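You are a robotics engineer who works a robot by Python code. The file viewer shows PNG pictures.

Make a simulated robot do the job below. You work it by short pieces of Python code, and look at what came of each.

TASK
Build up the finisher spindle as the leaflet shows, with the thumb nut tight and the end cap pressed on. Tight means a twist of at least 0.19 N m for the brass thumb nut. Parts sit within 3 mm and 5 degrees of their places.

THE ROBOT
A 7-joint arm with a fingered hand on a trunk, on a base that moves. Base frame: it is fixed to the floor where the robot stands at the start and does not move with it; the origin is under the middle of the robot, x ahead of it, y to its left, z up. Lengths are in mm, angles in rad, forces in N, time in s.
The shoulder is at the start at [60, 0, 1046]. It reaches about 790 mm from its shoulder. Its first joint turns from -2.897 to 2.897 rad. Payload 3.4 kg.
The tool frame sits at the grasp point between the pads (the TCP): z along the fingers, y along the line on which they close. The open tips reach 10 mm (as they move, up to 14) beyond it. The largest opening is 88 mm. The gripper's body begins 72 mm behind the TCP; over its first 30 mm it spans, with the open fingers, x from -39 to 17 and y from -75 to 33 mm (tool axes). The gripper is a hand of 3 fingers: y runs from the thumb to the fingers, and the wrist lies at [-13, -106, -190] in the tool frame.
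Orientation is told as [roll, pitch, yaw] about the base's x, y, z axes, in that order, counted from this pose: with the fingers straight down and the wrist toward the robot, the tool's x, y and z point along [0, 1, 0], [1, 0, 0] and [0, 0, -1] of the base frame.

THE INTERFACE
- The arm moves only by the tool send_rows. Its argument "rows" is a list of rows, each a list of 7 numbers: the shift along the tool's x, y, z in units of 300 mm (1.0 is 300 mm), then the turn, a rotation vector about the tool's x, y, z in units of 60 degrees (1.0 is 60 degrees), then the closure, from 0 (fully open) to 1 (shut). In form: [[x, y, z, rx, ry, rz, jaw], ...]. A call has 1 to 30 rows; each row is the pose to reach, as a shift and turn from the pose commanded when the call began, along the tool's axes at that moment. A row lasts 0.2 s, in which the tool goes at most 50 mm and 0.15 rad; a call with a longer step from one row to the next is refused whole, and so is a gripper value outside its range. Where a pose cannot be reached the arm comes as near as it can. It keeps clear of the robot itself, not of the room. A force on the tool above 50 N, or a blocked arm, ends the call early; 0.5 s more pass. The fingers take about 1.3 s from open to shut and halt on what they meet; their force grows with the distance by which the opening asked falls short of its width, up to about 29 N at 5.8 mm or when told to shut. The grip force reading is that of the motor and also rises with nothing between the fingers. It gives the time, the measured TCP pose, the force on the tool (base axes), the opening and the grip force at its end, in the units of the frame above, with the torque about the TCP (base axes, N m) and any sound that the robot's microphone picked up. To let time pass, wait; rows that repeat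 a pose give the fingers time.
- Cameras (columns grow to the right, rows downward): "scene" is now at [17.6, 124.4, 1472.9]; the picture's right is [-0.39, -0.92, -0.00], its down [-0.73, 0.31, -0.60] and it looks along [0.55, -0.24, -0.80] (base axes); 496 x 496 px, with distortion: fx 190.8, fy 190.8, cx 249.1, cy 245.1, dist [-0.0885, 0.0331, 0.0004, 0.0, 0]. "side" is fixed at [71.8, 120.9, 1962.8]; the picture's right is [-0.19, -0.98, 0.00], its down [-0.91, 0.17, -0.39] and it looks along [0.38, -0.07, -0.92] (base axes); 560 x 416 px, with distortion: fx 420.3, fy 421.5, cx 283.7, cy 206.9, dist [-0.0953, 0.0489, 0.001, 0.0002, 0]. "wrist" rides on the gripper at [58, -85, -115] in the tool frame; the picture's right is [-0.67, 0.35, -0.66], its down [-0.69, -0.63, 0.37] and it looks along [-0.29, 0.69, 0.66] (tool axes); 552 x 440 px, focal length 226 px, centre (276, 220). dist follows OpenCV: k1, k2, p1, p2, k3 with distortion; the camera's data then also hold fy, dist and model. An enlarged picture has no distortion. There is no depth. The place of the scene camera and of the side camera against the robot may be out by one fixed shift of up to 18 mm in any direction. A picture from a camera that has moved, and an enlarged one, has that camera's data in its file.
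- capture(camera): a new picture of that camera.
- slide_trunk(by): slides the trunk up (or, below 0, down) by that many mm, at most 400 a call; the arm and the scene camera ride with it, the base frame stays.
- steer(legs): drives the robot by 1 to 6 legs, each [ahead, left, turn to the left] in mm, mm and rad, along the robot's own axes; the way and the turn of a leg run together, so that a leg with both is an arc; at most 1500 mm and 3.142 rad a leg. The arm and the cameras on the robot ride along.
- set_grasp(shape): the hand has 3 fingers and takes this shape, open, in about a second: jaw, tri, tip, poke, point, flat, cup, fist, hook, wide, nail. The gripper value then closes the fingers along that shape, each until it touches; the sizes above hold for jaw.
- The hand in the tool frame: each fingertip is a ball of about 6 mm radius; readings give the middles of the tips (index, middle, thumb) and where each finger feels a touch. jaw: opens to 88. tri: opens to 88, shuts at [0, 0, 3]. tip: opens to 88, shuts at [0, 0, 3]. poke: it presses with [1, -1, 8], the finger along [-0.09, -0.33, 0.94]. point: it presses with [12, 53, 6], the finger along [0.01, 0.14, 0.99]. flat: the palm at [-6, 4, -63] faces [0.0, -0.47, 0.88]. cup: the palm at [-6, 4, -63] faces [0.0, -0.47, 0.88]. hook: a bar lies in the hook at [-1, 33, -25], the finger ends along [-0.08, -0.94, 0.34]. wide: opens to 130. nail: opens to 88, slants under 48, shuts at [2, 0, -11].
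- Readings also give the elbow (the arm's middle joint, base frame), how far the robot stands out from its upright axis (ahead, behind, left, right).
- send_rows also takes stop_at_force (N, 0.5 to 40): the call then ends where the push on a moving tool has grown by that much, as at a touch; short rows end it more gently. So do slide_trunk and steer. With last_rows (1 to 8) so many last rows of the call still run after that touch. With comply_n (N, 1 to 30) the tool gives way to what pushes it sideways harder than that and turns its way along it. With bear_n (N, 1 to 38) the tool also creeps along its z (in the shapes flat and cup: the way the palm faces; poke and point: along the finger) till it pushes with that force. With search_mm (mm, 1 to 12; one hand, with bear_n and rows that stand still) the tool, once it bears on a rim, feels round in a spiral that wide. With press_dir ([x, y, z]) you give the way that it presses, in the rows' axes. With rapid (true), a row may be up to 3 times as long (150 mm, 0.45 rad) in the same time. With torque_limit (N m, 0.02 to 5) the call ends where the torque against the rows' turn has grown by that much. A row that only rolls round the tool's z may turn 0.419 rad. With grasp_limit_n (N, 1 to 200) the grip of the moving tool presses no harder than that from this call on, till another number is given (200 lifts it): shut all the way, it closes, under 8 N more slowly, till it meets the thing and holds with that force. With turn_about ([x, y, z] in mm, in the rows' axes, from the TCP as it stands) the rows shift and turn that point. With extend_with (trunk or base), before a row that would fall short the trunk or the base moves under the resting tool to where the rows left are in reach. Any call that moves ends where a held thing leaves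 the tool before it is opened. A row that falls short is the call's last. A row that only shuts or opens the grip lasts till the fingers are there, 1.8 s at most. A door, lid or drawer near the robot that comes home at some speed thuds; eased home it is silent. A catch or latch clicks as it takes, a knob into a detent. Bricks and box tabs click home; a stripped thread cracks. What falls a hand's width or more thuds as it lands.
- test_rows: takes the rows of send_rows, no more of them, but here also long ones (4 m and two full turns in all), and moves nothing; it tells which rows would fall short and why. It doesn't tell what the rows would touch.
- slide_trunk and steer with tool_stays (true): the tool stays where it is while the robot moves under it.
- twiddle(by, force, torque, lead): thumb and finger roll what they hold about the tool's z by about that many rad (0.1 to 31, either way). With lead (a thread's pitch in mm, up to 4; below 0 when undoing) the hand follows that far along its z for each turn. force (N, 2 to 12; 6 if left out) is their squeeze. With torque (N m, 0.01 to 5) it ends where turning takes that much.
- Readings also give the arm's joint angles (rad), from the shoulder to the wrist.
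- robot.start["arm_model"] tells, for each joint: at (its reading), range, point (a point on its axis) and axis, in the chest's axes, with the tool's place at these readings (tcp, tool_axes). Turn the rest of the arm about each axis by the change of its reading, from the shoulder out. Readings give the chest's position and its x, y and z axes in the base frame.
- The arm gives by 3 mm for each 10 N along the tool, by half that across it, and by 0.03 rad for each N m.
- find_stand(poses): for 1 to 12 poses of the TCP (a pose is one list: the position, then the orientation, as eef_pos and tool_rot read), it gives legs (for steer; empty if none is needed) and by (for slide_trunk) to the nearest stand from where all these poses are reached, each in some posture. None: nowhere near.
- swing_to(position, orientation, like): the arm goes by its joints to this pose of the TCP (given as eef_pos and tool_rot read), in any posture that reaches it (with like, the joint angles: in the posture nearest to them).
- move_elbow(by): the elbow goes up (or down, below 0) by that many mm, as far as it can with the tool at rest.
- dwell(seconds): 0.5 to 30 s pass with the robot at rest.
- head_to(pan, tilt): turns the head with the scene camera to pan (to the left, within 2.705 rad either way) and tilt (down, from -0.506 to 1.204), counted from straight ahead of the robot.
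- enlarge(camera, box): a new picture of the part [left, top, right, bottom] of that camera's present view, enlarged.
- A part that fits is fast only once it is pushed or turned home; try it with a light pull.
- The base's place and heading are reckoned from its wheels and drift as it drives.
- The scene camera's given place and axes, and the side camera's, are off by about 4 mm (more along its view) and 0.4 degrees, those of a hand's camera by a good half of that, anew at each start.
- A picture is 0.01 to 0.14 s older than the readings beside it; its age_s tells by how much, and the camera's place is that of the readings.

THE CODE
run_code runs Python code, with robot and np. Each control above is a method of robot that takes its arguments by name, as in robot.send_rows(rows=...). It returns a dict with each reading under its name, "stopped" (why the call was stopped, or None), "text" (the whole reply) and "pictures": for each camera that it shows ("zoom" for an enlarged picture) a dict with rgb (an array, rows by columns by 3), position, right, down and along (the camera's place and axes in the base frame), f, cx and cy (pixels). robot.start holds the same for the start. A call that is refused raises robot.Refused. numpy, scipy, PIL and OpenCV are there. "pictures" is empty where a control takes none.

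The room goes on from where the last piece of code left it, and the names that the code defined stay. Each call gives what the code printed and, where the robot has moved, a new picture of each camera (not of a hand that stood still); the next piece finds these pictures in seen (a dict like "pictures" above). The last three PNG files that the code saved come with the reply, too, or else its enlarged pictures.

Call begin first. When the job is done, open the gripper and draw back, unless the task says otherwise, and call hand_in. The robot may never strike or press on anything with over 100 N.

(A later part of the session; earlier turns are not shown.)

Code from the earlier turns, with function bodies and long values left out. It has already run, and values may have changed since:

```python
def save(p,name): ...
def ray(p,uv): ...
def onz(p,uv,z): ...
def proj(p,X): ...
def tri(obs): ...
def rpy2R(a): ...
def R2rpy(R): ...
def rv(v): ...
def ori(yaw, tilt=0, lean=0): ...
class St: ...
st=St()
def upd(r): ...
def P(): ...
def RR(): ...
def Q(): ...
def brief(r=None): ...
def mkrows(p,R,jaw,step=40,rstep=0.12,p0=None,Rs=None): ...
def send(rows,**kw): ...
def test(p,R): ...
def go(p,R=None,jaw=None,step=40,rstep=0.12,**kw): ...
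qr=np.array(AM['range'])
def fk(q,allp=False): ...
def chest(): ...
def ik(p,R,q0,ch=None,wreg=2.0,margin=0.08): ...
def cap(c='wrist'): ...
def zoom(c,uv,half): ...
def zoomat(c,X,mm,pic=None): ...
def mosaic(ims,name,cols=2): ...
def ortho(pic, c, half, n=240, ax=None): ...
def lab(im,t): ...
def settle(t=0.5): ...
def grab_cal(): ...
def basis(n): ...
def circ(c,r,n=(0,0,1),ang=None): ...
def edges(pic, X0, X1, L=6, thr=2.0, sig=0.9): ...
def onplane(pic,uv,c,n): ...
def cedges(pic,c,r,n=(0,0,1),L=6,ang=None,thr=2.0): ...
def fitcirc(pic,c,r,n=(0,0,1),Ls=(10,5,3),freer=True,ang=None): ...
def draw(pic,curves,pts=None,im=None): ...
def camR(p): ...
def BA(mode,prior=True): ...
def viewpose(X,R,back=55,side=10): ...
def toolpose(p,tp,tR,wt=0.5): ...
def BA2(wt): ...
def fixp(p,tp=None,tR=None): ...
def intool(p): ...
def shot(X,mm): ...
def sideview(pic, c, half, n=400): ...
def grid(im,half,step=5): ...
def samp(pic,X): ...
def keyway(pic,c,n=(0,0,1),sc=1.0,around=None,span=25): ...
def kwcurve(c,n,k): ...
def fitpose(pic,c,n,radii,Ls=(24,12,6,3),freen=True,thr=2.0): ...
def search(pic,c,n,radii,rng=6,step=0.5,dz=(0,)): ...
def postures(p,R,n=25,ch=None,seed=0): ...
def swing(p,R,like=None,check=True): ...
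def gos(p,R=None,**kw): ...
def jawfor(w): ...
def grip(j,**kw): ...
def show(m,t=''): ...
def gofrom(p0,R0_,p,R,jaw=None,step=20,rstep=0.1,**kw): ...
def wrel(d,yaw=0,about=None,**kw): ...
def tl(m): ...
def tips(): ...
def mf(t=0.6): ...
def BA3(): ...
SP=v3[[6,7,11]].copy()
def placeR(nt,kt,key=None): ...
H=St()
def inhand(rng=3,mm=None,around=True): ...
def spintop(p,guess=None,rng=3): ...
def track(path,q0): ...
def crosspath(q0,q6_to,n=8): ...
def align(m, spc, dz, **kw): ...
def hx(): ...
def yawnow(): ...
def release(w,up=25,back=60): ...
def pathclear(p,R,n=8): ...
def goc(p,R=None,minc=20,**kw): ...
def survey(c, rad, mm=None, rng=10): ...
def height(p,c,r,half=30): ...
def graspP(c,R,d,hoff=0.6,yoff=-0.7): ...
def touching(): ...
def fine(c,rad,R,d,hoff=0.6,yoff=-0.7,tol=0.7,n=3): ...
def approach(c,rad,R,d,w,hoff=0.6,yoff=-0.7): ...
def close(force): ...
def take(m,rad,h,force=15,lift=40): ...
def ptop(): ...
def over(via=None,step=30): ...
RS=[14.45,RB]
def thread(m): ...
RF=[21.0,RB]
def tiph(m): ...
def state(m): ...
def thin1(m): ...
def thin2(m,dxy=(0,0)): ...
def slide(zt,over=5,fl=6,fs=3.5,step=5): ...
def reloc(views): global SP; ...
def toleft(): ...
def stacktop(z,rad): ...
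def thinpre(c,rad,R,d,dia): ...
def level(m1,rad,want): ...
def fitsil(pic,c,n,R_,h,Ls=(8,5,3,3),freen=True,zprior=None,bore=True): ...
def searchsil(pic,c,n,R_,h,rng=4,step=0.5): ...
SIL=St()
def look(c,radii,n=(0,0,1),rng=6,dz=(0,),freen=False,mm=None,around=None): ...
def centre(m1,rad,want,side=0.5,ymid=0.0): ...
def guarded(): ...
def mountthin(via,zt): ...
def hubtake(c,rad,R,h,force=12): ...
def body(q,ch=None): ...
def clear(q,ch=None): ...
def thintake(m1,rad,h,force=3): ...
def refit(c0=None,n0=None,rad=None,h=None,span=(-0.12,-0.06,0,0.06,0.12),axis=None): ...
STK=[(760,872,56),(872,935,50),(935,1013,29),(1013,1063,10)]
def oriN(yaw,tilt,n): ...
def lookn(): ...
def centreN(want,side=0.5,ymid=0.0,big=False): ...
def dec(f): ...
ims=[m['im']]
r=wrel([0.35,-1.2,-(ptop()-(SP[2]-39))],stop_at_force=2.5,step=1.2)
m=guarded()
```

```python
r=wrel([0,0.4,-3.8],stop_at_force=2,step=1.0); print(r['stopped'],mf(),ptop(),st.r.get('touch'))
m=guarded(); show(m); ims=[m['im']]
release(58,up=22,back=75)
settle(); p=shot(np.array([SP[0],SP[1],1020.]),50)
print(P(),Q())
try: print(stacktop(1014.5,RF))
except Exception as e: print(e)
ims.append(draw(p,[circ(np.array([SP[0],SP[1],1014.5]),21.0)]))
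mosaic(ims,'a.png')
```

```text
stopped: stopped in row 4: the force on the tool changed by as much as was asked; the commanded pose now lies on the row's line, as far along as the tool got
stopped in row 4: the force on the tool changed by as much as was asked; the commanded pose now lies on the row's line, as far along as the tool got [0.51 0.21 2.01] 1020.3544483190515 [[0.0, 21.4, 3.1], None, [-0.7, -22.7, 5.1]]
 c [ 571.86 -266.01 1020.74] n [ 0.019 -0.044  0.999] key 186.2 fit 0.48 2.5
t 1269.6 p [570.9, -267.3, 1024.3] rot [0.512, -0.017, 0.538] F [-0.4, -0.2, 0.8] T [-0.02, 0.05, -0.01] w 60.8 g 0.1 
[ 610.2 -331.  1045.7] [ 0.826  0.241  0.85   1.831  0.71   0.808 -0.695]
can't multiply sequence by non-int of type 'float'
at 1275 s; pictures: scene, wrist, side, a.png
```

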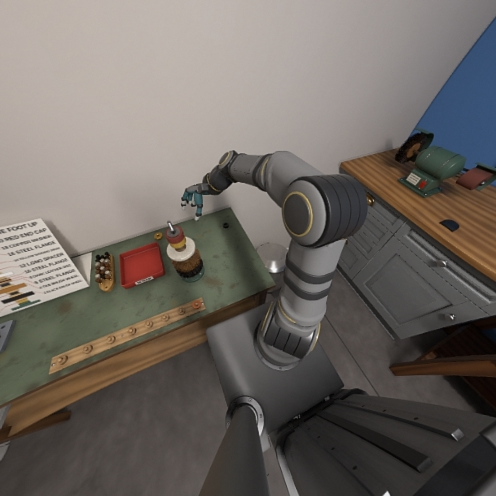

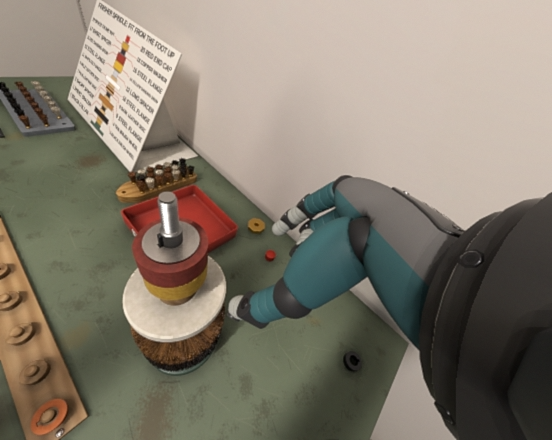

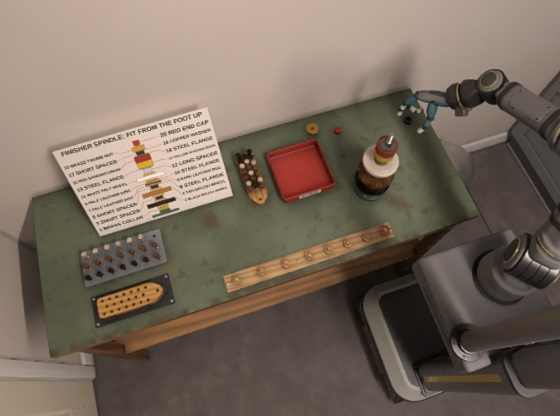

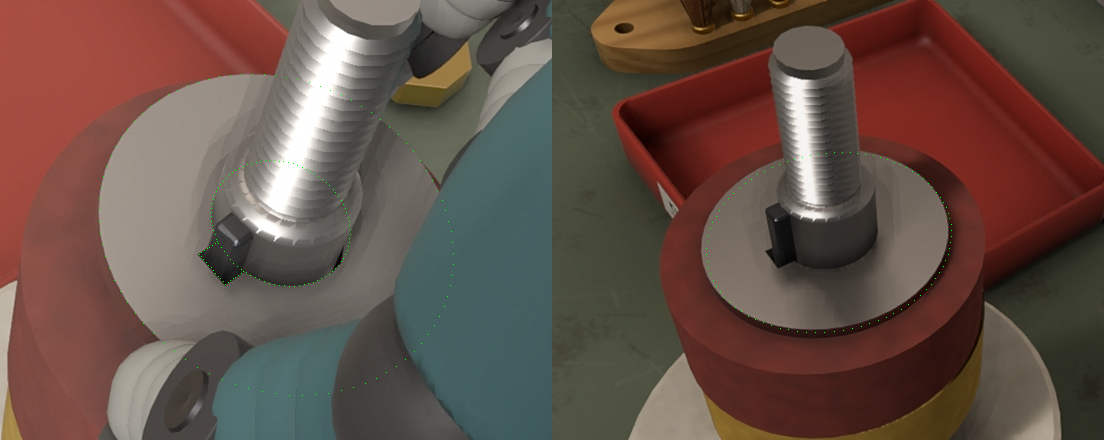

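```python
STK[:]=[(760, 872, 56), (872, 935, 50), (935, 1016, 29), (1016, 1063, 10)]
dec(globals()['postures']); dec(globals()['goc']); dec(globals()['clear']); dec(globals()['guarded']); dec(globals()['inhand']); dec(globals()['stacktop'])
c3=np.array([786,-461,771.7])
for y in [0,15,30,45,55,65]:
    R=ori(y,33); print(y,test(c3+[0,0,0],R)[:230].replace('\n',' | '))
print(RS)
```

```text
np .random .RandomState|self seed ()1 ->rs; build_list ->out;
range n ()1 get_iter for_iter ->k;
np .array|self rs .uniform|self -1.6 1.6 ()2 rs .uniform|self -0.3 1.2 ()2 rs .uniform|self -1.2 1.2 ()2 1.5 rs .uniform|self -2 2 ()2 rs .uniform|self -1.3 1.3 ()2 rs .uniform|self -2.5 2.5 ()2 build_list ()1 ->q0;
ik p, R q0, ch 0.5 ('wreg',) ()5 unpack_seq ->q, e;
e 1 bool(<) pop_jump_i jump_backw
ch to_bool pop_jump_i chest ()0 unpack_seq ->c, C; C fk q True ()2 2 [] 3 [] @ c + ->el; np .min|self np .minimum|self q qr None None build_slic 0 build_tupl [] - qr None None build_slic 1 build_tupl [] q - ()2 ()1 ->m, out; .append|self m, q el build_tupl ()1 jump_backw
end_for
out .sort|self <code object <lambda> at 0x7f51893f4470, make_funct ('key',) ()1 out return_val
R pop_jump_i RR ()0 jump_forwa R ->R; pathclear p, R ()2 ->cl;
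cl .min|self ()0 minc bool(<) pop_jump_i Exception 'not clear %s' cl % ()1 raise_vara
gos p, R build_tupl build_map kw dict_merge ()1 return_val
body q, ch ()2 unpack_seq ->X, r; np .linalg .norm|self X None None build_slic None 2 build_slic build_tupl [] SP None 2 binary_sli - 1 ('axis',) ()2 ->rho;
np .min|self STK get_iter z0 z1 rr build_list get_iter for_iter unpack_seq ->z0, z1; ->rr; np .hypot|self np .maximum|self rho, rr - 0 ()2 np .maximum|self np .maximum|self z0, X None None build_slic 2 build_tupl [] - X None None build_slic 2 build_tupl [] z1 - ()2 0 ()2 ()2 r - list_appen jump_backw end_for ->rr; ->z1; ->z0; 0 ('axis',) ()2 ->ds;
np .linspace|self 0 1 25 ()3 ->s; np .array|self s get_iter a b build_list get_iter for_iter ->a, s; get_iter get_iter for_iter ->b; LF 0 [] 1 a - * LF 1 [] a * + 1 b - * LF 3 [] 1 a - * LF 2 [] a * + b * + list_appen jump_backw end_for jump_backw end_for ->b; ->a; ()1 ->Lp;
np .linalg .norm|self X None None build_slic None build_tupl [] Lp None [] - 2 ('axis',) ()2 .min|self 1 ()1 r - ->dl;
int ds .min|self ()0 ()1 int dl .min|self ()0 ()1 int X None None build_slic 2 build_tupl [] r - .min|self ()0 TAB - ()1 build_tupl return_val
->rr; ->z1; ->z0; reraise
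->b; ->a; reraise
H .ct H .nt H .kt build_tupl ->old; inhand 0 ('rng',) ()1 ->m;
np .linalg .norm|self H .nt old 1 [] - ()1 0.035 bool(>) pop_jump_i np .linalg .norm|self H .kt old 2 [] - ()1 0.045 bool(>) pop_jump_i m 'fr' [] 0.42 bool(<) pop_jump_i np .linalg .norm|self H .ct old 0 [] - ()1 1.6 bool(>) pop_jump_i
show m 'doubtful' ()2 old unpack_seq H ->ct; H ->nt; H ->kt; m 'p' [] 'tp' [] m 'p' [] 'tR' [] H .ct @ + m 'c' ->; True m 'bad' ->;
m return_val
RR ()0 ->R, R; H .nt @ ->n; basis n ()1 unpack_seq ->a, b; R H .kt @ ->k;
look P ()0 R H .ct @ + H .rad n, rng True mm, around to_bool pop_jump_i np .degrees|self np .arctan2|self k, b @ k, a @ ()2 ()1 jump_forwa None ('n', 'rng', 'freen', 'mm', 'around') ()7 ->m; tl m ()1 unpack_seq H ->ct; H ->nt; H ->kt; m return_val
np .r_ SP None 2 binary_sli z build_tupl [] ->c; shot c, rad 1.6 * 5 + ()2 ->p; build_list ->best;
np .arange|self z 5 - z 5.01 + 0.25 ()3 get_iter for_iter ->zz;
np .linspace|self 0 2 np .pi * 120 False ('endpoint',) ()4 ->ang; np .c_ np .cos|self ang ()1 np .sin|self ang ()1 0 ang * build_tupl [] ->er; np .r_ SP None 2 binary_sli zz build_tupl [] ->cc;
samp p np .stack|self cc, rad 0.3 - er * + cc, rad 0.3 + er * + build_list ()1 ()2 ->v, best; .append|self np .sqrt|self np .linalg .norm|self v 0 [] v 1 [] - 1 ('axis',) ()2 ()1 .mean|self ()0 zz build_tupl ()1 jump_backw
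end_for
max best ()1 1 [] ->zz; print 'stack top' zz ()2 draw p circ np .r_ SP None 2 binary_sli zz build_tupl [] rad ()2 build_list ()2 return_val
0 every row is in reach | fingertips at the last pose, as now bent (base frame): [[821.0, -461.0, 769.0], [782.0, -490.0, 802.0], [750.0, -461.0, 770.0]]
15 every row is in reach | fingertips at the last pose, as now bent (base frame): [[819.0, -452.0, 769.0], [790.0, -490.0, 802.0], [750.0, -470.0, 770.0]]
30 would fall short: row 9 (row 9: the arm is stretched; short by 5.0 mm and 0.0 rad; the last pose is in reach with the trunk moved by -50.0 mm; with extend_with the robot looks for a place from which the rows are in reach) | fingerti
45 would fall short: row 8, 9 (row 8: the arm is stretched; short by 14.0 mm and 0.017 rad; no clear posture reaches the last pose from here; it does with the base 100.0 mm ahead and 0.0 to the left; it does with the tool turned by [
55 would fall short: row 8, 9 (row 8: the arm is stretched; short by 39.0 mm and 0.052 rad; no clear posture reaches the last pose from here; it does with the base 200.0 mm ahead and 0.0 to the left; with extend_with the robot looks 
65 would fall short: row 7, 8, 9 (row 7: the arm is stretched; short by 24.0 mm and 0.035 rad; no clear posture reaches the last pose from here; it does with the base 200.0 mm ahead and 0.0 to the left; with extend_with the robot loo
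[14.45, 8.26]
at 1275 s; pictures: scene, wrist, side
```

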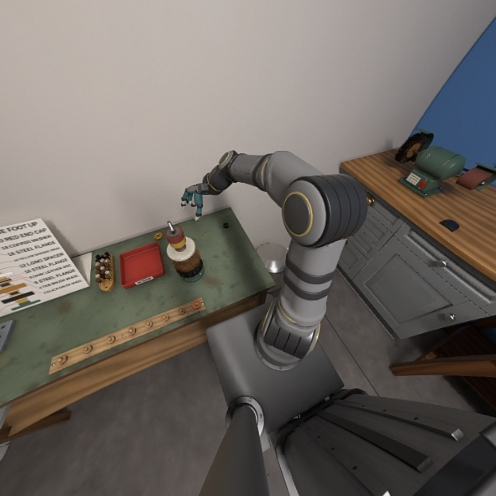

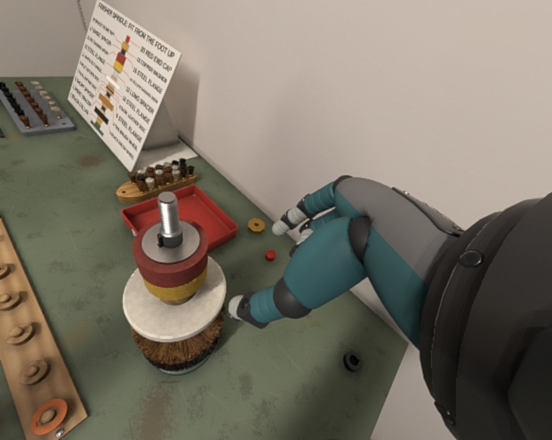

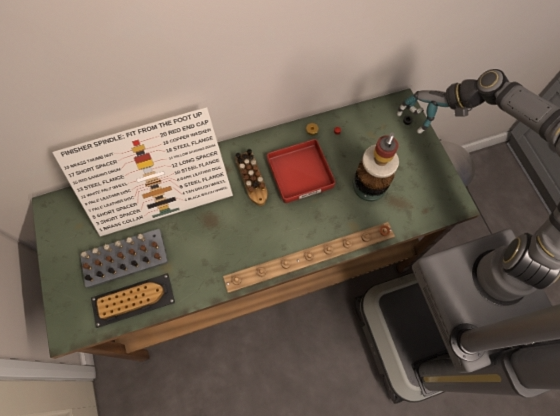

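```python
ps=seen['side']
for uv in [(410,90),(478,217),(445,150)]: print(onz(ps,np.array(uv,float),759.7))
goc(np.array([700,-420,960.]),ori(20,25),step=35); print(Q())
goc(c3+[0,0,50],ori(20,20),jaw=jawfor(42),step=30); print(Q())
settle()
SIL.h=12; SIL.around=None
m=look(c3,RS,rng=8); show(m)
mosaic([m['im']],'a.png')
```

```text
[ 923.08873664 -502.0040886   759.7       ]
[ 417.01503195 -564.54970625  759.7       ]
[ 665.23256712 -541.86420173  759.7       ]
[ 0.712  0.578  0.634  1.632  0.492  0.618 -0.668]
[ 0.518  1.134  0.475  1.089  0.34   0.604 -0.754]
 c [ 784.52 -459.84  770.95] n [-0.  0.  1.] key 198.2 fit 0.68 2.8
at 1280 s; pictures: scene, wrist, side, a.png
```

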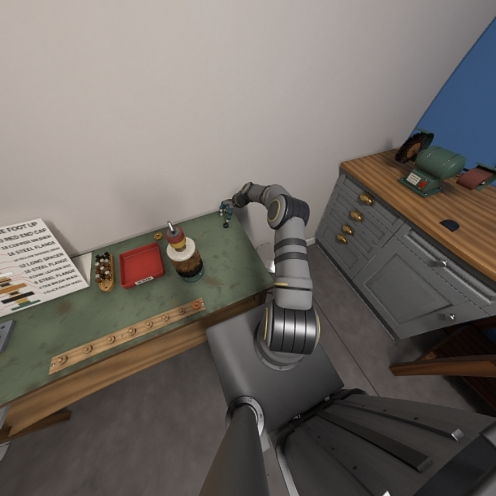

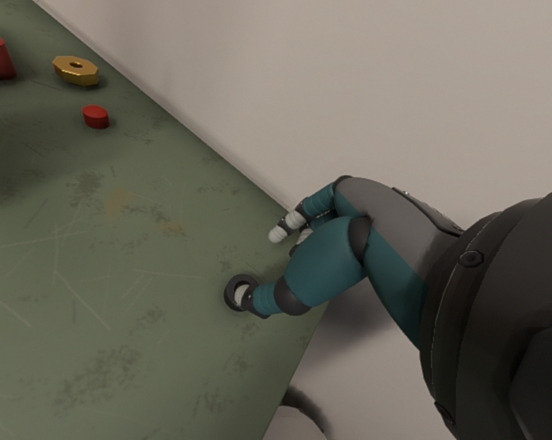

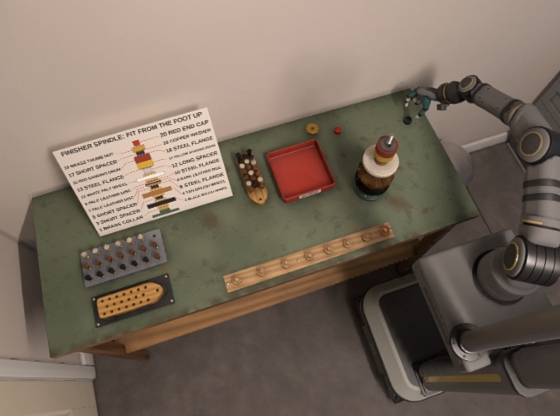

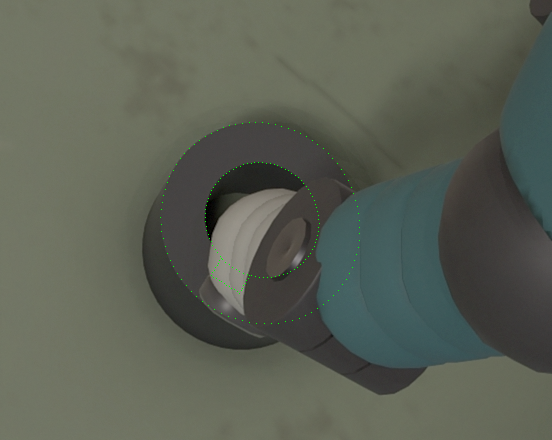

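```python
c3=np.array([784.5,-459.8,771.4])
R=ori(60,0)
print(test(c3+[0,0,0],R)[:100], pathclear(c3+[0,0,25],R).min(0))
goc(c3+[0,0,22],R,step=20,minc=5); print(Q()); settle()
m=look(c3,RS,rng=3); show(m); state(m)
mosaic([m['im']],'a.png')
```

```text
every row is in reach
fingertips at the last pose, as now bent (base frame): [[797.0, -437.0, 767.0] 46
[ 0.454  1.312  0.546  0.805  0.112  0.867 -1.354]
 c [ 784.08 -460.52  771.54] n [-0. -0.  1.] key 322.8 fit 0.87 6.0
41.2 0.1 None [[-0.4, 27.2, 4.3], [0.5, -28.3, 2.5]]
    tips above top [17.8 19.9]  side [-0.2  0.7]  y [ 26.7 -28.8]
at 1282 s; pictures: scene, wrist, side, a.png
```

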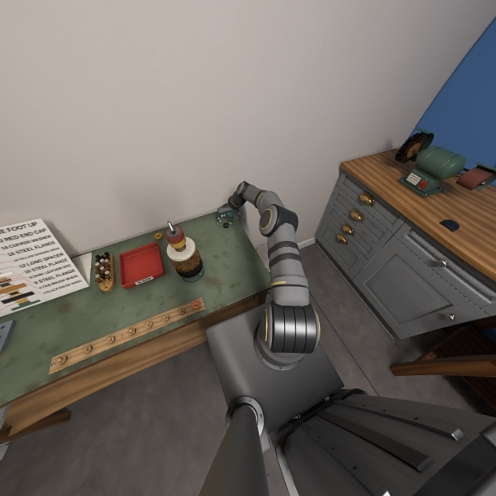

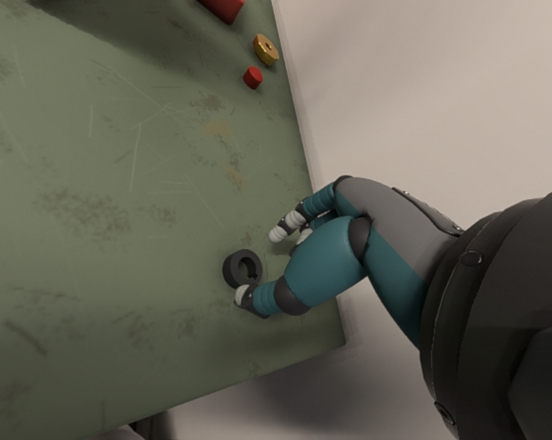

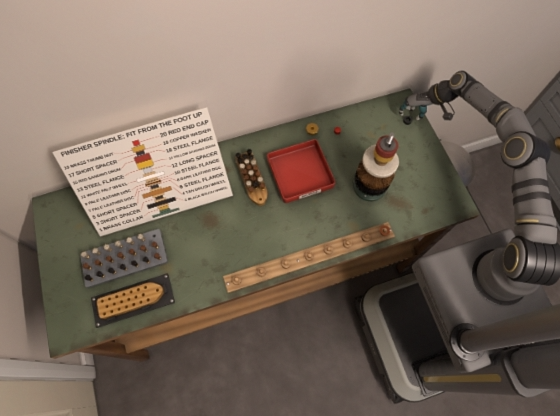

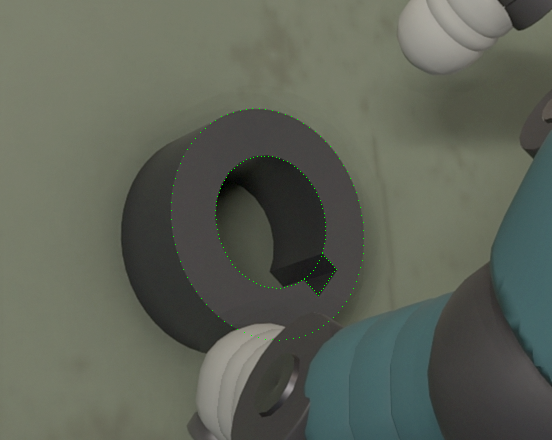

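```python
c3=m['c'].copy()
r=go(graspP(c3,R,-4,0.0,-0.5),R,stop_at_force=4,step=5); assert not r['stopped']
m0=fine(c3,RS,R,0.0,0.0,-0.5); show(m0); state(m0)
SIL.around=None
m=take(m0,RS,12,force=10,lift=30); state(m)
mosaic([m0['im'],m['im']],'a.png')
```

```text
err [ 0.27 -0.09 -3.33] F [-0.24 -0.32  0.19] None 0.85
err [-0.27  0.11 -0.27] F [-0.25 -0.13 -0.29] None 0.86
 c [ 783.54 -461.31  770.97] n [-0. -0.  1.] key 322.7 fit 0.86 5.8
41.2 0.0 None [[-0.4, 27.2, 4.3], [0.5, -28.3, 2.5]]
    tips above top [-4.  -2.3]  side [-0.7  0.2]  y [ 27.7 -27.8]
grip [-0.29 -0.14 -0.08] 19.9 10.1 [[0.6, 12.7, 2.9], None, [0.2, -16.1, 3.4]]
closed c [ 783.08 -462.63  771.1 ] n [-0.013 -0.005  1.   ] key 325.0 fit 0.74 2.5
[ 0.07 -1.95  0.14] [ 0.007 -0.008 -1.   ]
[ 0.55 -0.11 -0.42] 19.9 [[-0.3, 12.3, 3.9], None, [0.6, -17.5, 3.6]]
held c [ 783.8  -461.8   801.41] n [-0.012 -0.005  1.   ] key 325.0 fit 0.74 2.5
[ 0.04 -1.87  0.23] [ 0.008 -0.008 -1.   ]
19.9 10.2 [[-0.3, 12.3, 3.9], None, [0.6, -17.5, 3.6]] [[0.8, 15.1, 3.8], [-0.2, -21.2, 3.6]]
    tips above top [-3.7 -3.2]  side [ 0.8 -0.2]  y [ 17.  -19.3]
at 1290 s; pictures: scene, wrist, side, a.png
```

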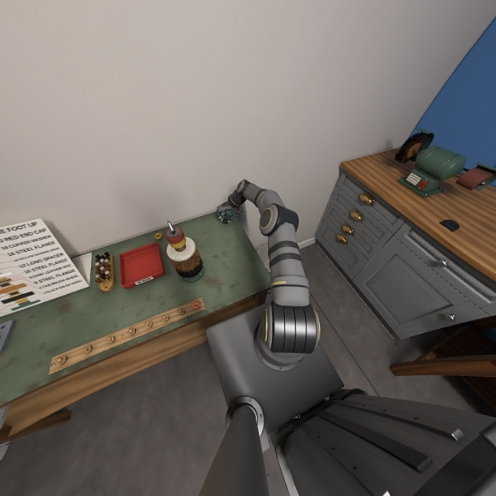

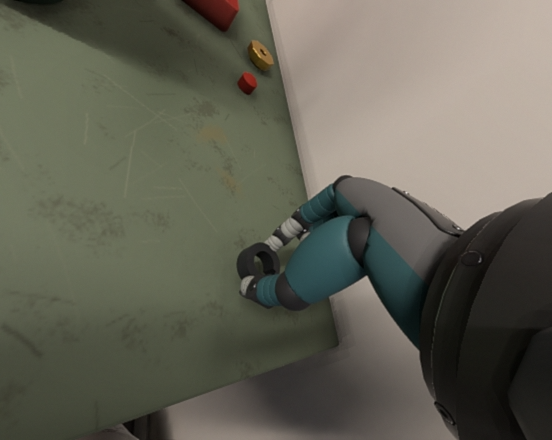

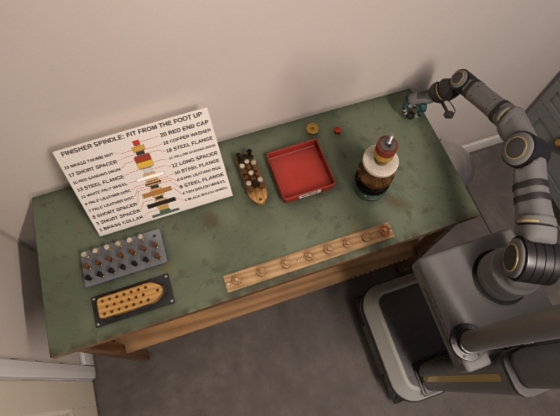

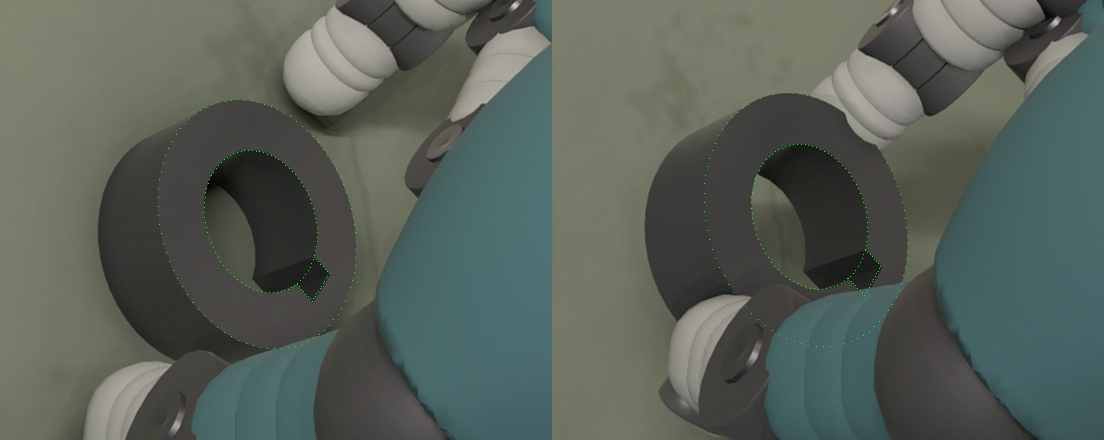

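```python
spot=np.array([665,-468,771.7])
goc(np.array([720,-465,815.]),ori(15,0),step=25,rstep=0.1,minc=10); print(Q())
goc(spot+[0,0,40],ori(-30,0),step=25,rstep=0.1,minc=10); print(Q())
print(test(spot+[0,0,0],ori(-75,0))[:200], pathclear(spot+[0,0,5],ori(-75,0)))
```

```text
[ 0.349  0.745  0.26   1.712  0.356  0.101 -0.698]
[-0.855  0.89  -0.909  1.955  0.922  0.175  0.082]
every row is in reach
fingertips at the last pose, as now bent (base frame): [[669.0, -482.0, 767.0], [658.0, -468.0, 821.0], [660.0, -447.0, 769.0]] [ -1 499  26]
at 1296 s; pictures: scene, wrist, side
```

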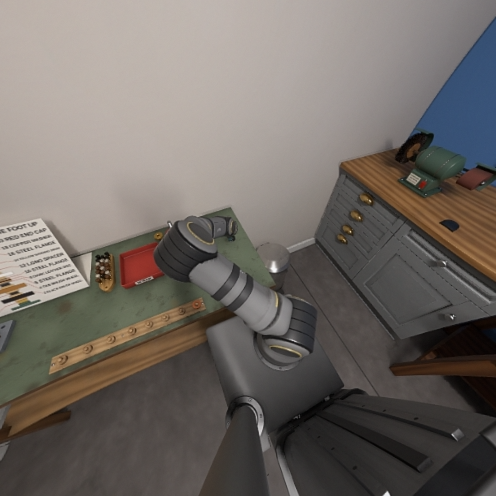

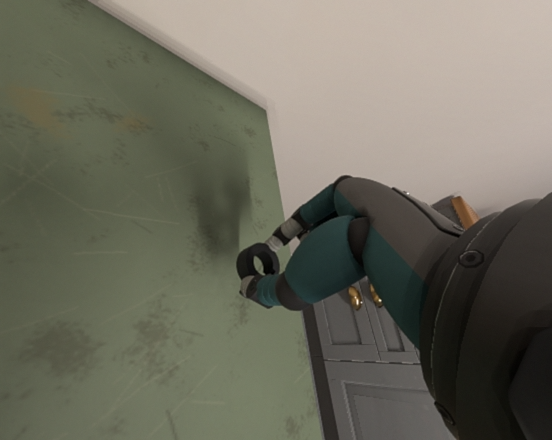

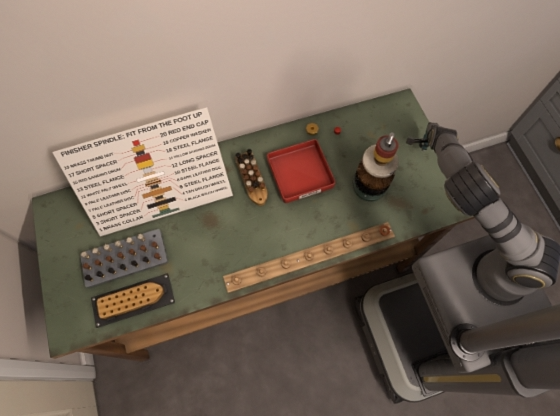

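```python
print(Q(),st.r.get('elbow'),clear(Q()))
for s in [(530,-470),(550,-480),(570,-485),(590,-490)]:
    s=np.array([*s,771.7])
    print(s,pathclear(s+[0,0,30],ori(-30,0)),pathclear(s+[0,0,5],ori(-75,0)),test(s+[0,0,5],ori(-75,0))[:60].replace('\n','|'),'||',test(s,ori(25,33))[:160].replace('\n','|'))
```

```text
[-0.855  0.89  -0.909  1.955  0.922  0.175  0.082] [342.8, -332.3, 1197.6] (45, 538, 60)
[ 530.  -470.   771.7] [ 37 541  51] [ 29 531  26] every row is in reach|fingertips at the last pose, as now be || every row is in reach|fingertips at the last pose, as now bent (base frame): [[543.0, -462.0, 768.0], [542.0, -501.0, 809.0], [510.0, -478.0, 769.0]]
[ 550.  -480.   771.7] [ 41 542  52] [ 31 533  26] every row is in reach|fingertips at the last pose, as now be || every row is in reach|fingertips at the last pose, as now bent (base frame): [[563.0, -472.0, 768.0], [562.0, -511.0, 809.0], [530.0, -487.0, 769.0]]
[ 570.  -485.   771.7] [ 43 543  52] [ 28 530  26] every row is in reach|fingertips at the last pose, as now be || every row is in reach|fingertips at the last pose, as now bent (base frame): [[583.0, -477.0, 768.0], [582.0, -515.0, 809.0], [551.0, -492.0, 769.0]]
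[ 590.  -490.   771.7] [ 45 543  52] [ 28 528  26] every row is in reach|fingertips at the last pose, as now be || every row is in reach|fingertips at the last pose, as now bent (base frame): [[603.0, -481.0, 768.0], [602.0, -520.0, 809.0], [570.0, -497.0, 769.0]]
at 1296 s; pictures: scene, wrist, side
```

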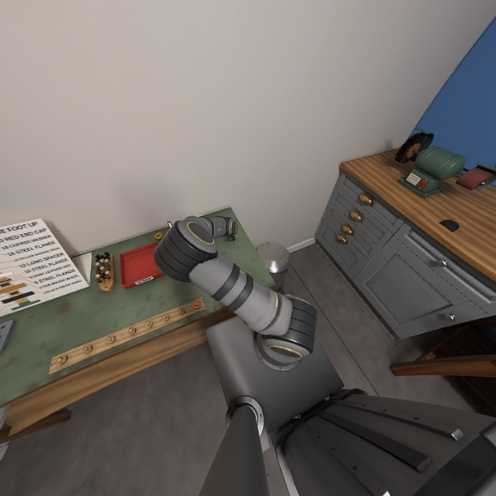

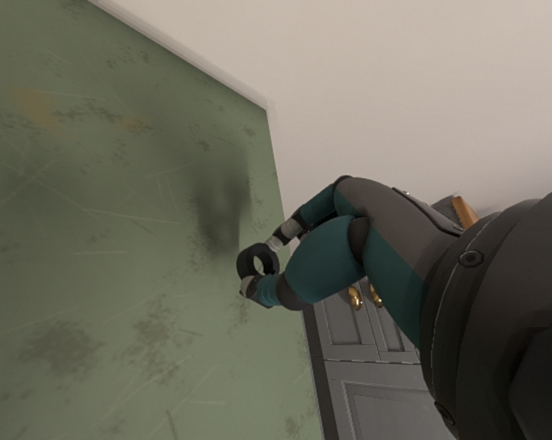

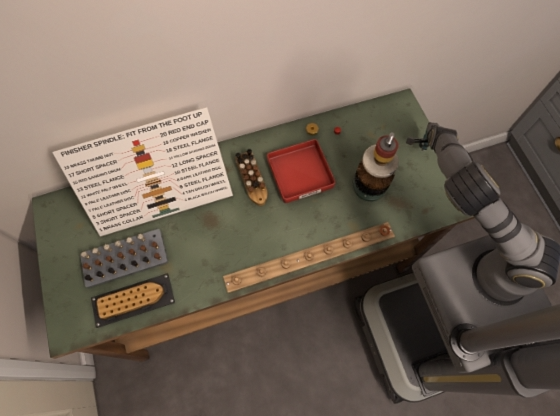

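```python
spot=np.array([550,-490,771.7])
goc(spot+[0,0,35],ori(-30,0),step=25,minc=15); print(Q(),clear(Q()))
for y in [-45,-60,-75]:
    goc(spot+[0,0,20],ori(y,0),step=20,rstep=0.08,minc=15); print(Q(),clear(Q()))
settle(); m=inhand(); show(m); state(m)
r=wrel([0,0,-(ptop()-771.0)+3],stop_at_force=3,step=4); print(r['stopped'],mf(),ptop())
r=wrel([0,0,-5],stop_at_force=2.5,step=1); print(r['stopped'],mf(),ptop())
mosaic([m['im']],'a.png')
```

```text
[-0.771  0.487 -0.71   2.44   0.799 -0.199  0.01 ] (75, 578, 56)
[-1.215  0.942 -1.072  2.349  1.306  0.164  0.068] (58, 563, 42)
[-1.358  1.265 -1.223  2.251  1.136  0.527  0.618] (50, 557, 42)
[-1.346  1.4   -1.286  2.135  1.028  0.785  0.963] (46, 541, 43)
 c [ 550.44 -489.91  790.3 ] n [ 0.009 -0.002  1.   ] key 191.0 fit 0.76 2.6
19.8 9.9 [[-0.2, 12.5, 3.9], None, [0.9, -17.4, 3.5]] [[0.8, 15.1, 3.8], [-0.2, -21.2, 3.6]]
    tips above top [-2.9 -2.8]  side [ 0.9 -0.1]  y [ 16.9 -19.4]
None [-0.34 -0.11 -0.03] 775.4698622718834
stopped: stopped in row 5: the force on the tool changed by as much as was asked; the commanded pose now lies on the row's line, as far along as the tool got
stopped in row 5: the force on the tool changed by as much as was asked; the commanded pose now lies on the row's line, as far along as the tool got [-0.17 -0.24  1.31] 770.8661678873765
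at 1306 s; pictures: scene, wrist, side, a.png
```

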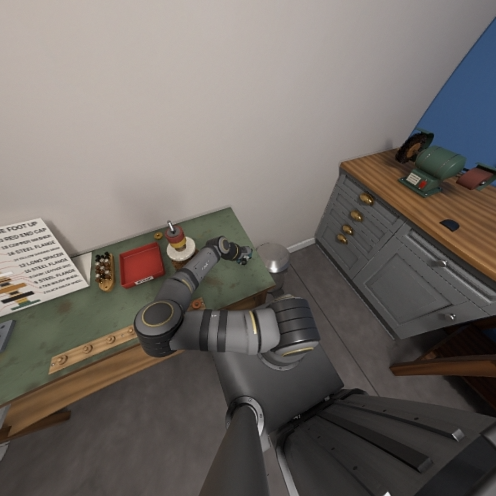

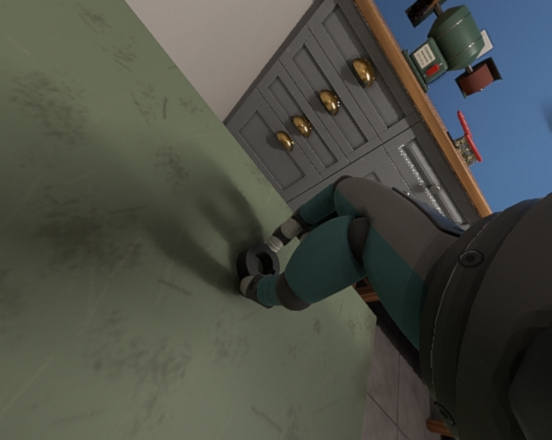

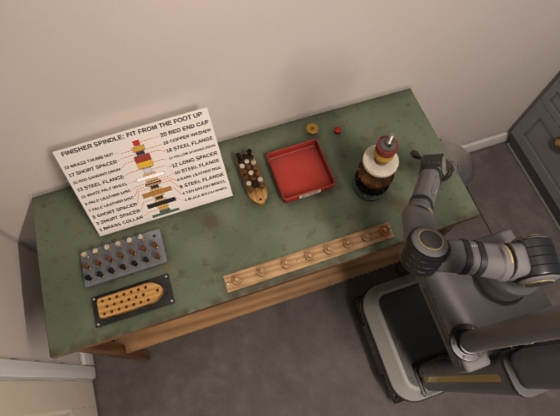

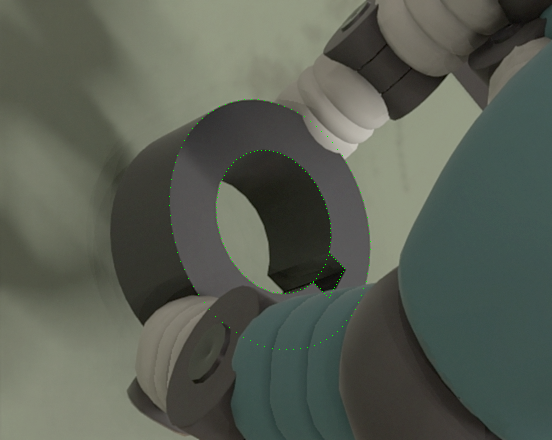

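```python
grip(jawfor(40)); settle()
r=wrel([0,0,25],step=5,stop_at_force=4); assert not r['stopped']
for y,t in [(-50,0),(-20,0),(5,12),(25,33)]:
    goc(spot+[0,0,30],ori(y,t),step=20,rstep=0.1,minc=15); print(Q(),clear(Q()))
goc(spot+[0,0,18],ori(25,33),step=20,minc=5)
settle(); m=look(spot,RS,rng=4); show(m); state(m)
mosaic([m['im']],'a.png')
```

```text
[-1.321  1.058 -1.196  2.33   1.176  0.333  0.316] (53, 561, 52)
[-0.435  0.412 -0.435  2.466  0.513 -0.298  0.014] (91, 590, 51)
[ 0.494  0.428  0.15   2.428 -0.859 -0.415  0.63 ] (156, 654, 50)
[ 0.698  0.688  0.155  2.08  -1.916 -0.789  1.36 ] (153, 650, 47)
 c [ 550.76 -487.82  771.71] n [-0. -0.  1.] key 191.4 fit 0.65 4.5
40.4 0.1 None [[0.2, 26.5, 2.9], [0.0, -27.0, 2.7]]
    tips above top [15.9 16.1]  side [1.2 0.9]  y [ 23.1 -30.4]
at 1318 s; pictures: scene, wrist, side, a.png
```

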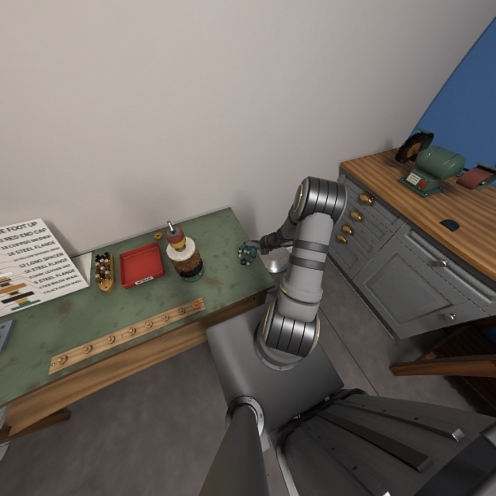

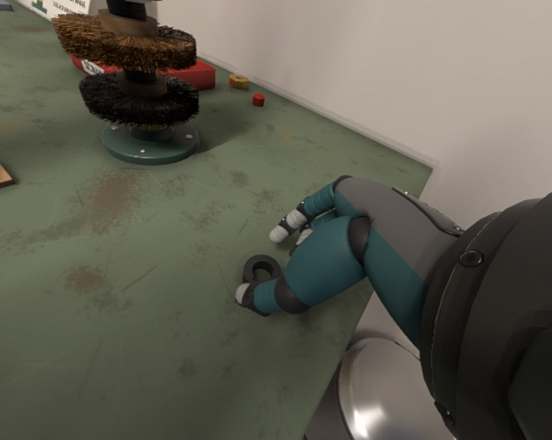

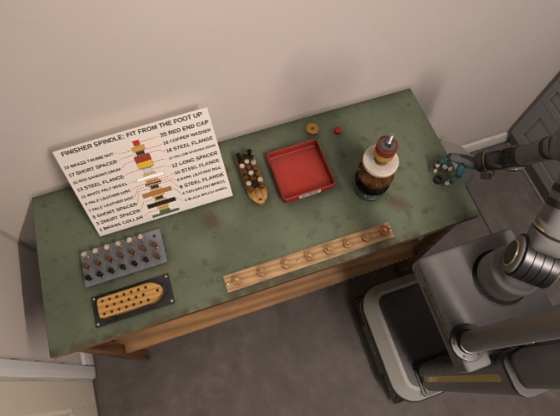

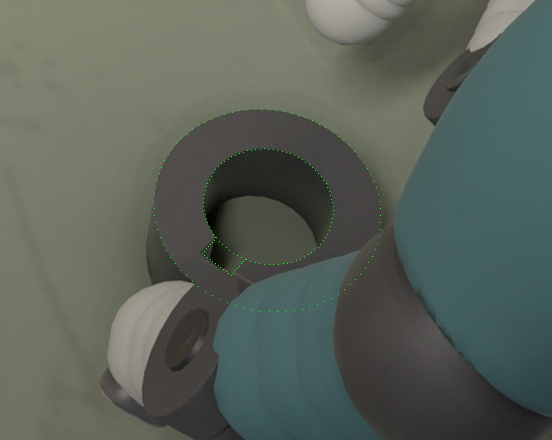

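```python
print(qr)
dec(track); dec(swing)
q=Q()
path=[(spot+[0,0,0],ori(30,33)),(spot+[30,30,120],ori(28,33)),(np.array([590,-400,1000.]),ori(26,33)),(np.array([585,-330,1100.]),ori(26,33)),(SP+[0,0,40],ori(26,33)),(SP+[0,0,-36],ori(26,33))]
for p,R in path:
    q,e=ik(p,R,q); print(q.round(2),round(e,2),clear(q))
```

```text
[[-2.86234  2.86234]
 [-1.46608  2.05949]
 [-2.56563  2.56563]
 [ 0.03491  2.56563]
 [-2.86234  2.86234]
 [-2.00713  2.00713]
 [-3.00197  3.00197]]
q0 ->q; build_list ->out;
path get_iter for_iter unpack_seq ->p, R;
ik p, R q 3 ('wreg',) ()4 unpack_seq ->q, e; out .append|self q .round|self 2 ()1 round e 1 ()2 build_tupl ()1 jump_backw
end_for
out return_val
like pop_jump_i postures p, R 16 ()3 0 [] 1 [] ->like;
ik p, R np .array|self like float ()2 0.5 ('wreg',) ()4 unpack_seq ->like, e; Q ()0 ->q0;
np .min|self np .linspace|self 0 1 15 ()3 get_iter t build_list get_iter for_iter ->t; clear q0, like q0 - t * + ()1 list_appen jump_backw end_for ->t; 0 ('axis',) ()2 ->cl; print 'swing' like .round|self 2 ()1 round e 1 ()2 'clear' cl ()5
check to_bool pop_jump_i cl .min|self ()0 25 bool(<) pop_jump_i e 3 bool(>) pop_jump_i Exception 'swing not clear' ()1 raise_vara
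upd robot .swing_to|self p get_iter x build_list get_iter for_iter ->x; float x ()1 list_appen jump_backw end_for ->x; R2rpy R ()1 get_iter x build_list get_iter for_iter ->x; float x ()1 list_appen jump_backw end_for ->x; like get_iter x build_list get_iter for_iter ->x; float x ()1 list_appen jump_backw end_for ->x; ('position', 'orientation', 'like') ()3 ()1 ->r;
r 'stopped' [] to_bool pop_jump_i print 'STOP' r 'stopped' [] ()2
r return_val
->t; reraise
->x; reraise ->x; reraise ->x; reraise
[ 0.68  0.81  0.14  1.99 -1.97 -0.82  1.32] 0.01 (148, 644, 18)
[ 0.58  0.45  0.16  2.03 -2.06 -0.89  1.7 ] 0.02 (132, 626, 138)
[ 0.48  0.16  0.22  2.01 -2.14 -0.93  2.12] 0.02 (103, 582, 223)
[ 0.38  0.    0.31  1.86 -2.27 -0.98  2.53] 0.02 (82, 534, 223)
[ 0.29 -0.02  0.41  1.87 -2.3  -0.85  2.69] 0.01 (58, 477, 223)
[ 0.29  0.08  0.43  2.03 -2.15 -0.68  2.44] 0.02 (23, 460, 223)
at 1318 s; pictures: none, as the robot has not moved
```

```python
c3=m['c'].copy(); R=ori(32,33)
goc(c3+[0,0,18],R,step=20,minc=5)
r=go(graspP(c3,R,-4,0.6,-0.9),R,stop_at_force=4,step=5); assert not r['stopped']
SIL.around=191
m0=fine(c3,RS,R,1.5,0.6,-1.0); show(m0); state(m0)
m=take(m0,RS,12,force=12,lift=30); state(m)
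SIL.around=None
mosaic([m0['im'],m['im']],'a.png')
```

```text
err [ 0.86  0.57 -5.81] F [-0.06  0.11  0.17] None 0.76
err [-0.05 -0.32 -0.86] F [ 0.19 -0.36  0.73] [None, None, [-4.8, -29.3, 10.1]] 0.76
err [ 0.15 -0.37 -1.63] F [-0.29  0.    0.3 ] None 0.75
err [-0.52 -0.21 -0.19] F [-0.59  0.31  0.83] [None, None, [-4.2, -29.3, 8.8]] 0.8
 c [ 550.95 -486.9   771.95] n [-0. -0.  1.] key 190.7 fit 0.8 2.4
39.6 0.1 [None, None, [-4.7, -27.7, 10.4]] [[0.2, 26.5, 2.9], [-0.1, -25.8, 3.1]]
    tips above top [-3.5 -4.1]  side [1.1 0.9]  y [ 28.1 -24.2]
grip [ 0.26  0.2  -0.24] 24.8 5.3 [[-0.1, 15.5, 2.8], None, [-0.1, -12.9, 3.0]]
Traceback (most recent call last):
  File "code139", line 6, in <module>
    m=take(m0,RS,12,force=12,lift=30); state(m)
AssertionError
at 1330 s; pictures: scene, wrist, side, 2187_zoom.png, 2191_zoom.png, 2195_zoom.png
```

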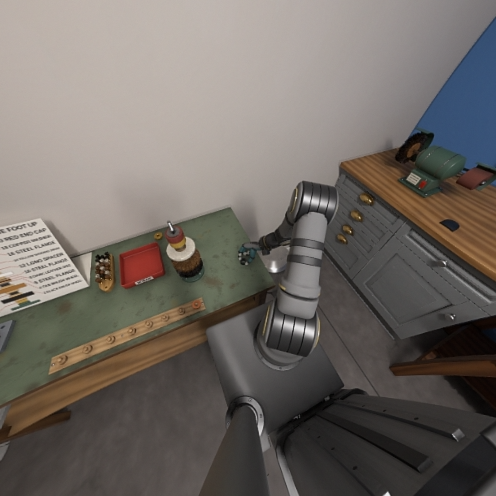

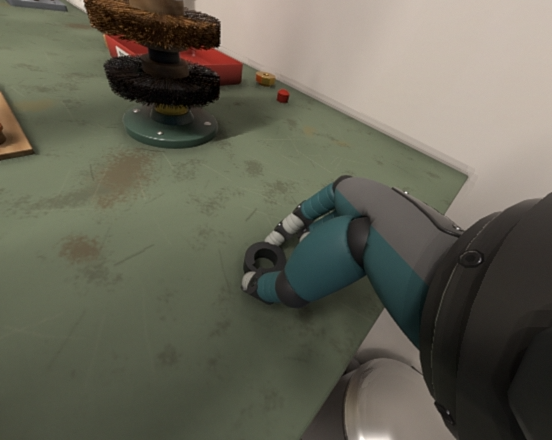

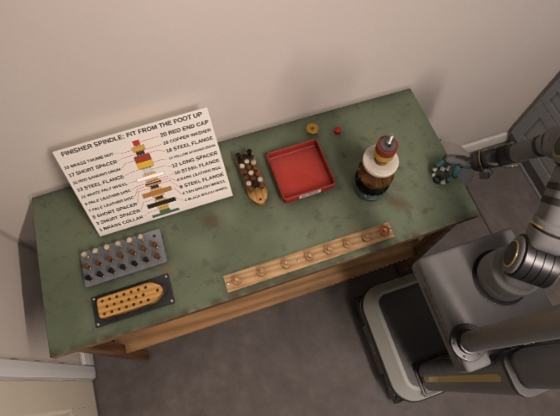

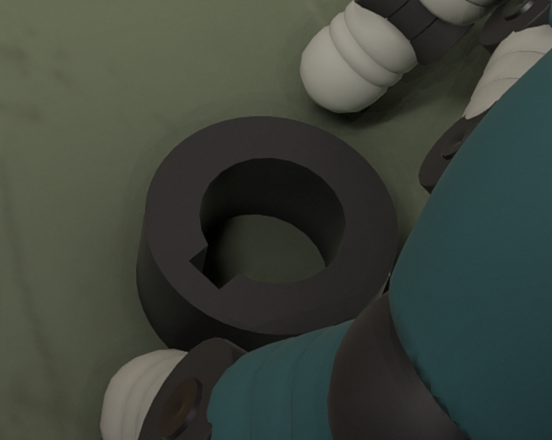

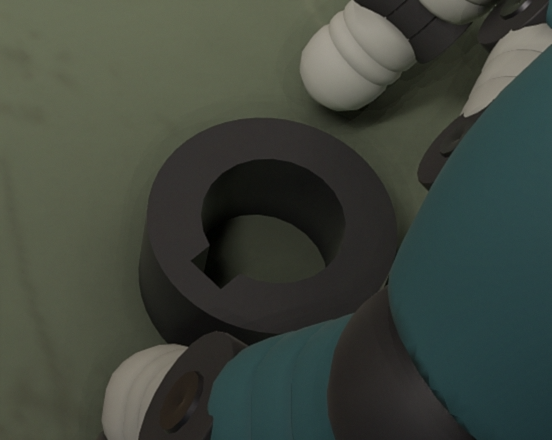

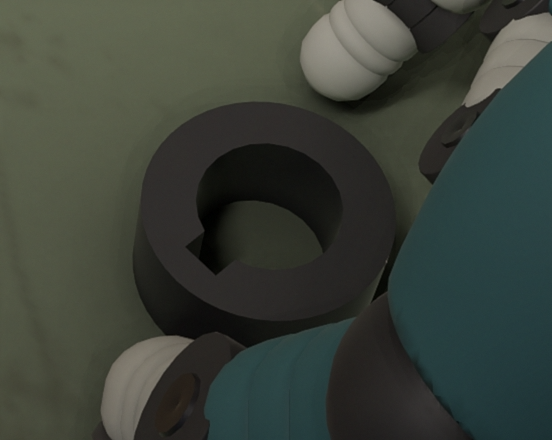

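```python
print(mf(1.0),st.r['width'],st.r['grasp_force'],st.r.get('touch'))
print(close(12))
m=inhand(); show(m); state(m)
mosaic([m['im']],'a.png')
```

```text
[ 0.21 -0.07  0.2 ] 25.2 5.3 [[-0.8, 14.3, 3.2], None, [1.3, -14.2, 3.2]]
grip [-0.08  0.13 -0.22] 25.5 5.5 [[-0.6, 15.1, 3.1], None, [0.7, -13.9, 2.6]]
False
 c [ 552.81 -487.71  770.44] n [-0.003  0.003  1.   ] key 189.1 fit 0.66 2.3
25.5 5.5 [[-0.6, 15.1, 3.1], None, [0.7, -13.9, 2.6]] [[0.1, 17.9, 3.2], [0.0, -18.6, 1.1]]
    tips above top [-3.4 -1.8]  side [2.1 0.8]  y [ 17.  -19.5]
at 1335 s; pictures: scene, wrist, side, a.png
```

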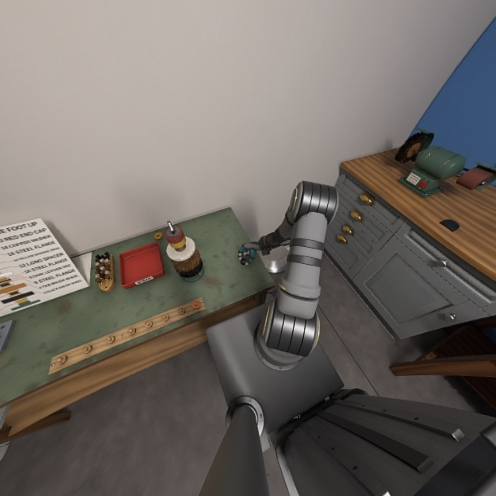

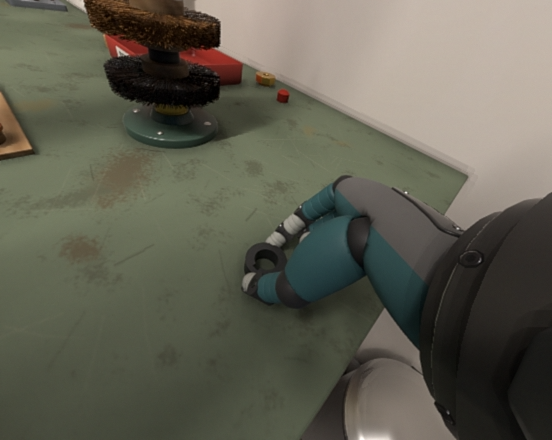

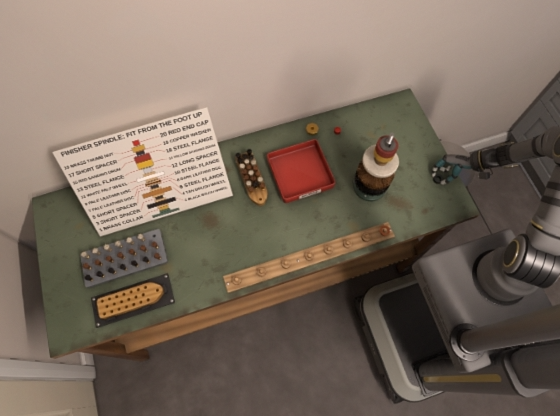

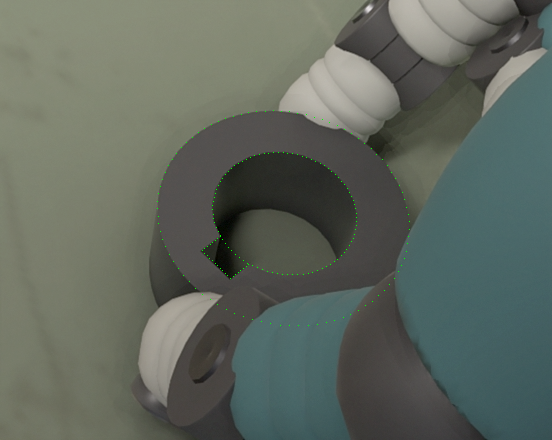

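```python
r=wrel([0,0,6],step=2); print(mf(1.5)); m=inhand(); show(m); state(m); print(H.ct,H.nt)
r=wrel([0,0,20],step=4); print(mf(2)); m=inhand(); show(m); state(m); print(H.ct,H.nt)
mosaic([m['im']],'a.png')
```

```text
[-0.06  0.1  -0.05]
 c [ 552.9  -487.66  777.14] n [-0.003  0.004  1.   ] key 189.3 fit 0.65 2.4
25.5 5.6 [[-1.1, 14.5, 2.6], None, [0.0, -14.2, 2.3]] [[0.1, 17.9, 3.2], [0.0, -18.6, 1.1]]
    tips above top [-3.3 -1.8]  side [2.  0.8]  y [ 17.  -19.5]
[ 0.25644131  0.94689318 -0.75854421] [ 0.54923688  0.00495878 -0.83556011]
[-0.01  0.05  0.05]
 c [ 553.18 -488.17  797.33] n [-0.005  0.001  1.   ] key 189.4 fit 0.63 2.1
25.5 6.1 [[-0.6, 15.1, 2.6], None, [0.2, -13.6, 1.5]] [[0.1, 17.9, 3.2], [0.0, -18.6, 1.1]]
    tips above top [-3.2 -1.6]  side [2.  0.8]  y [ 16.9 -19.6]
[ 0.17495786  1.04262067 -0.6088987 ] [ 0.5486472   0.00151448 -0.8360626 ]
at 1341 s; pictures: scene, wrist, side, a.png
```

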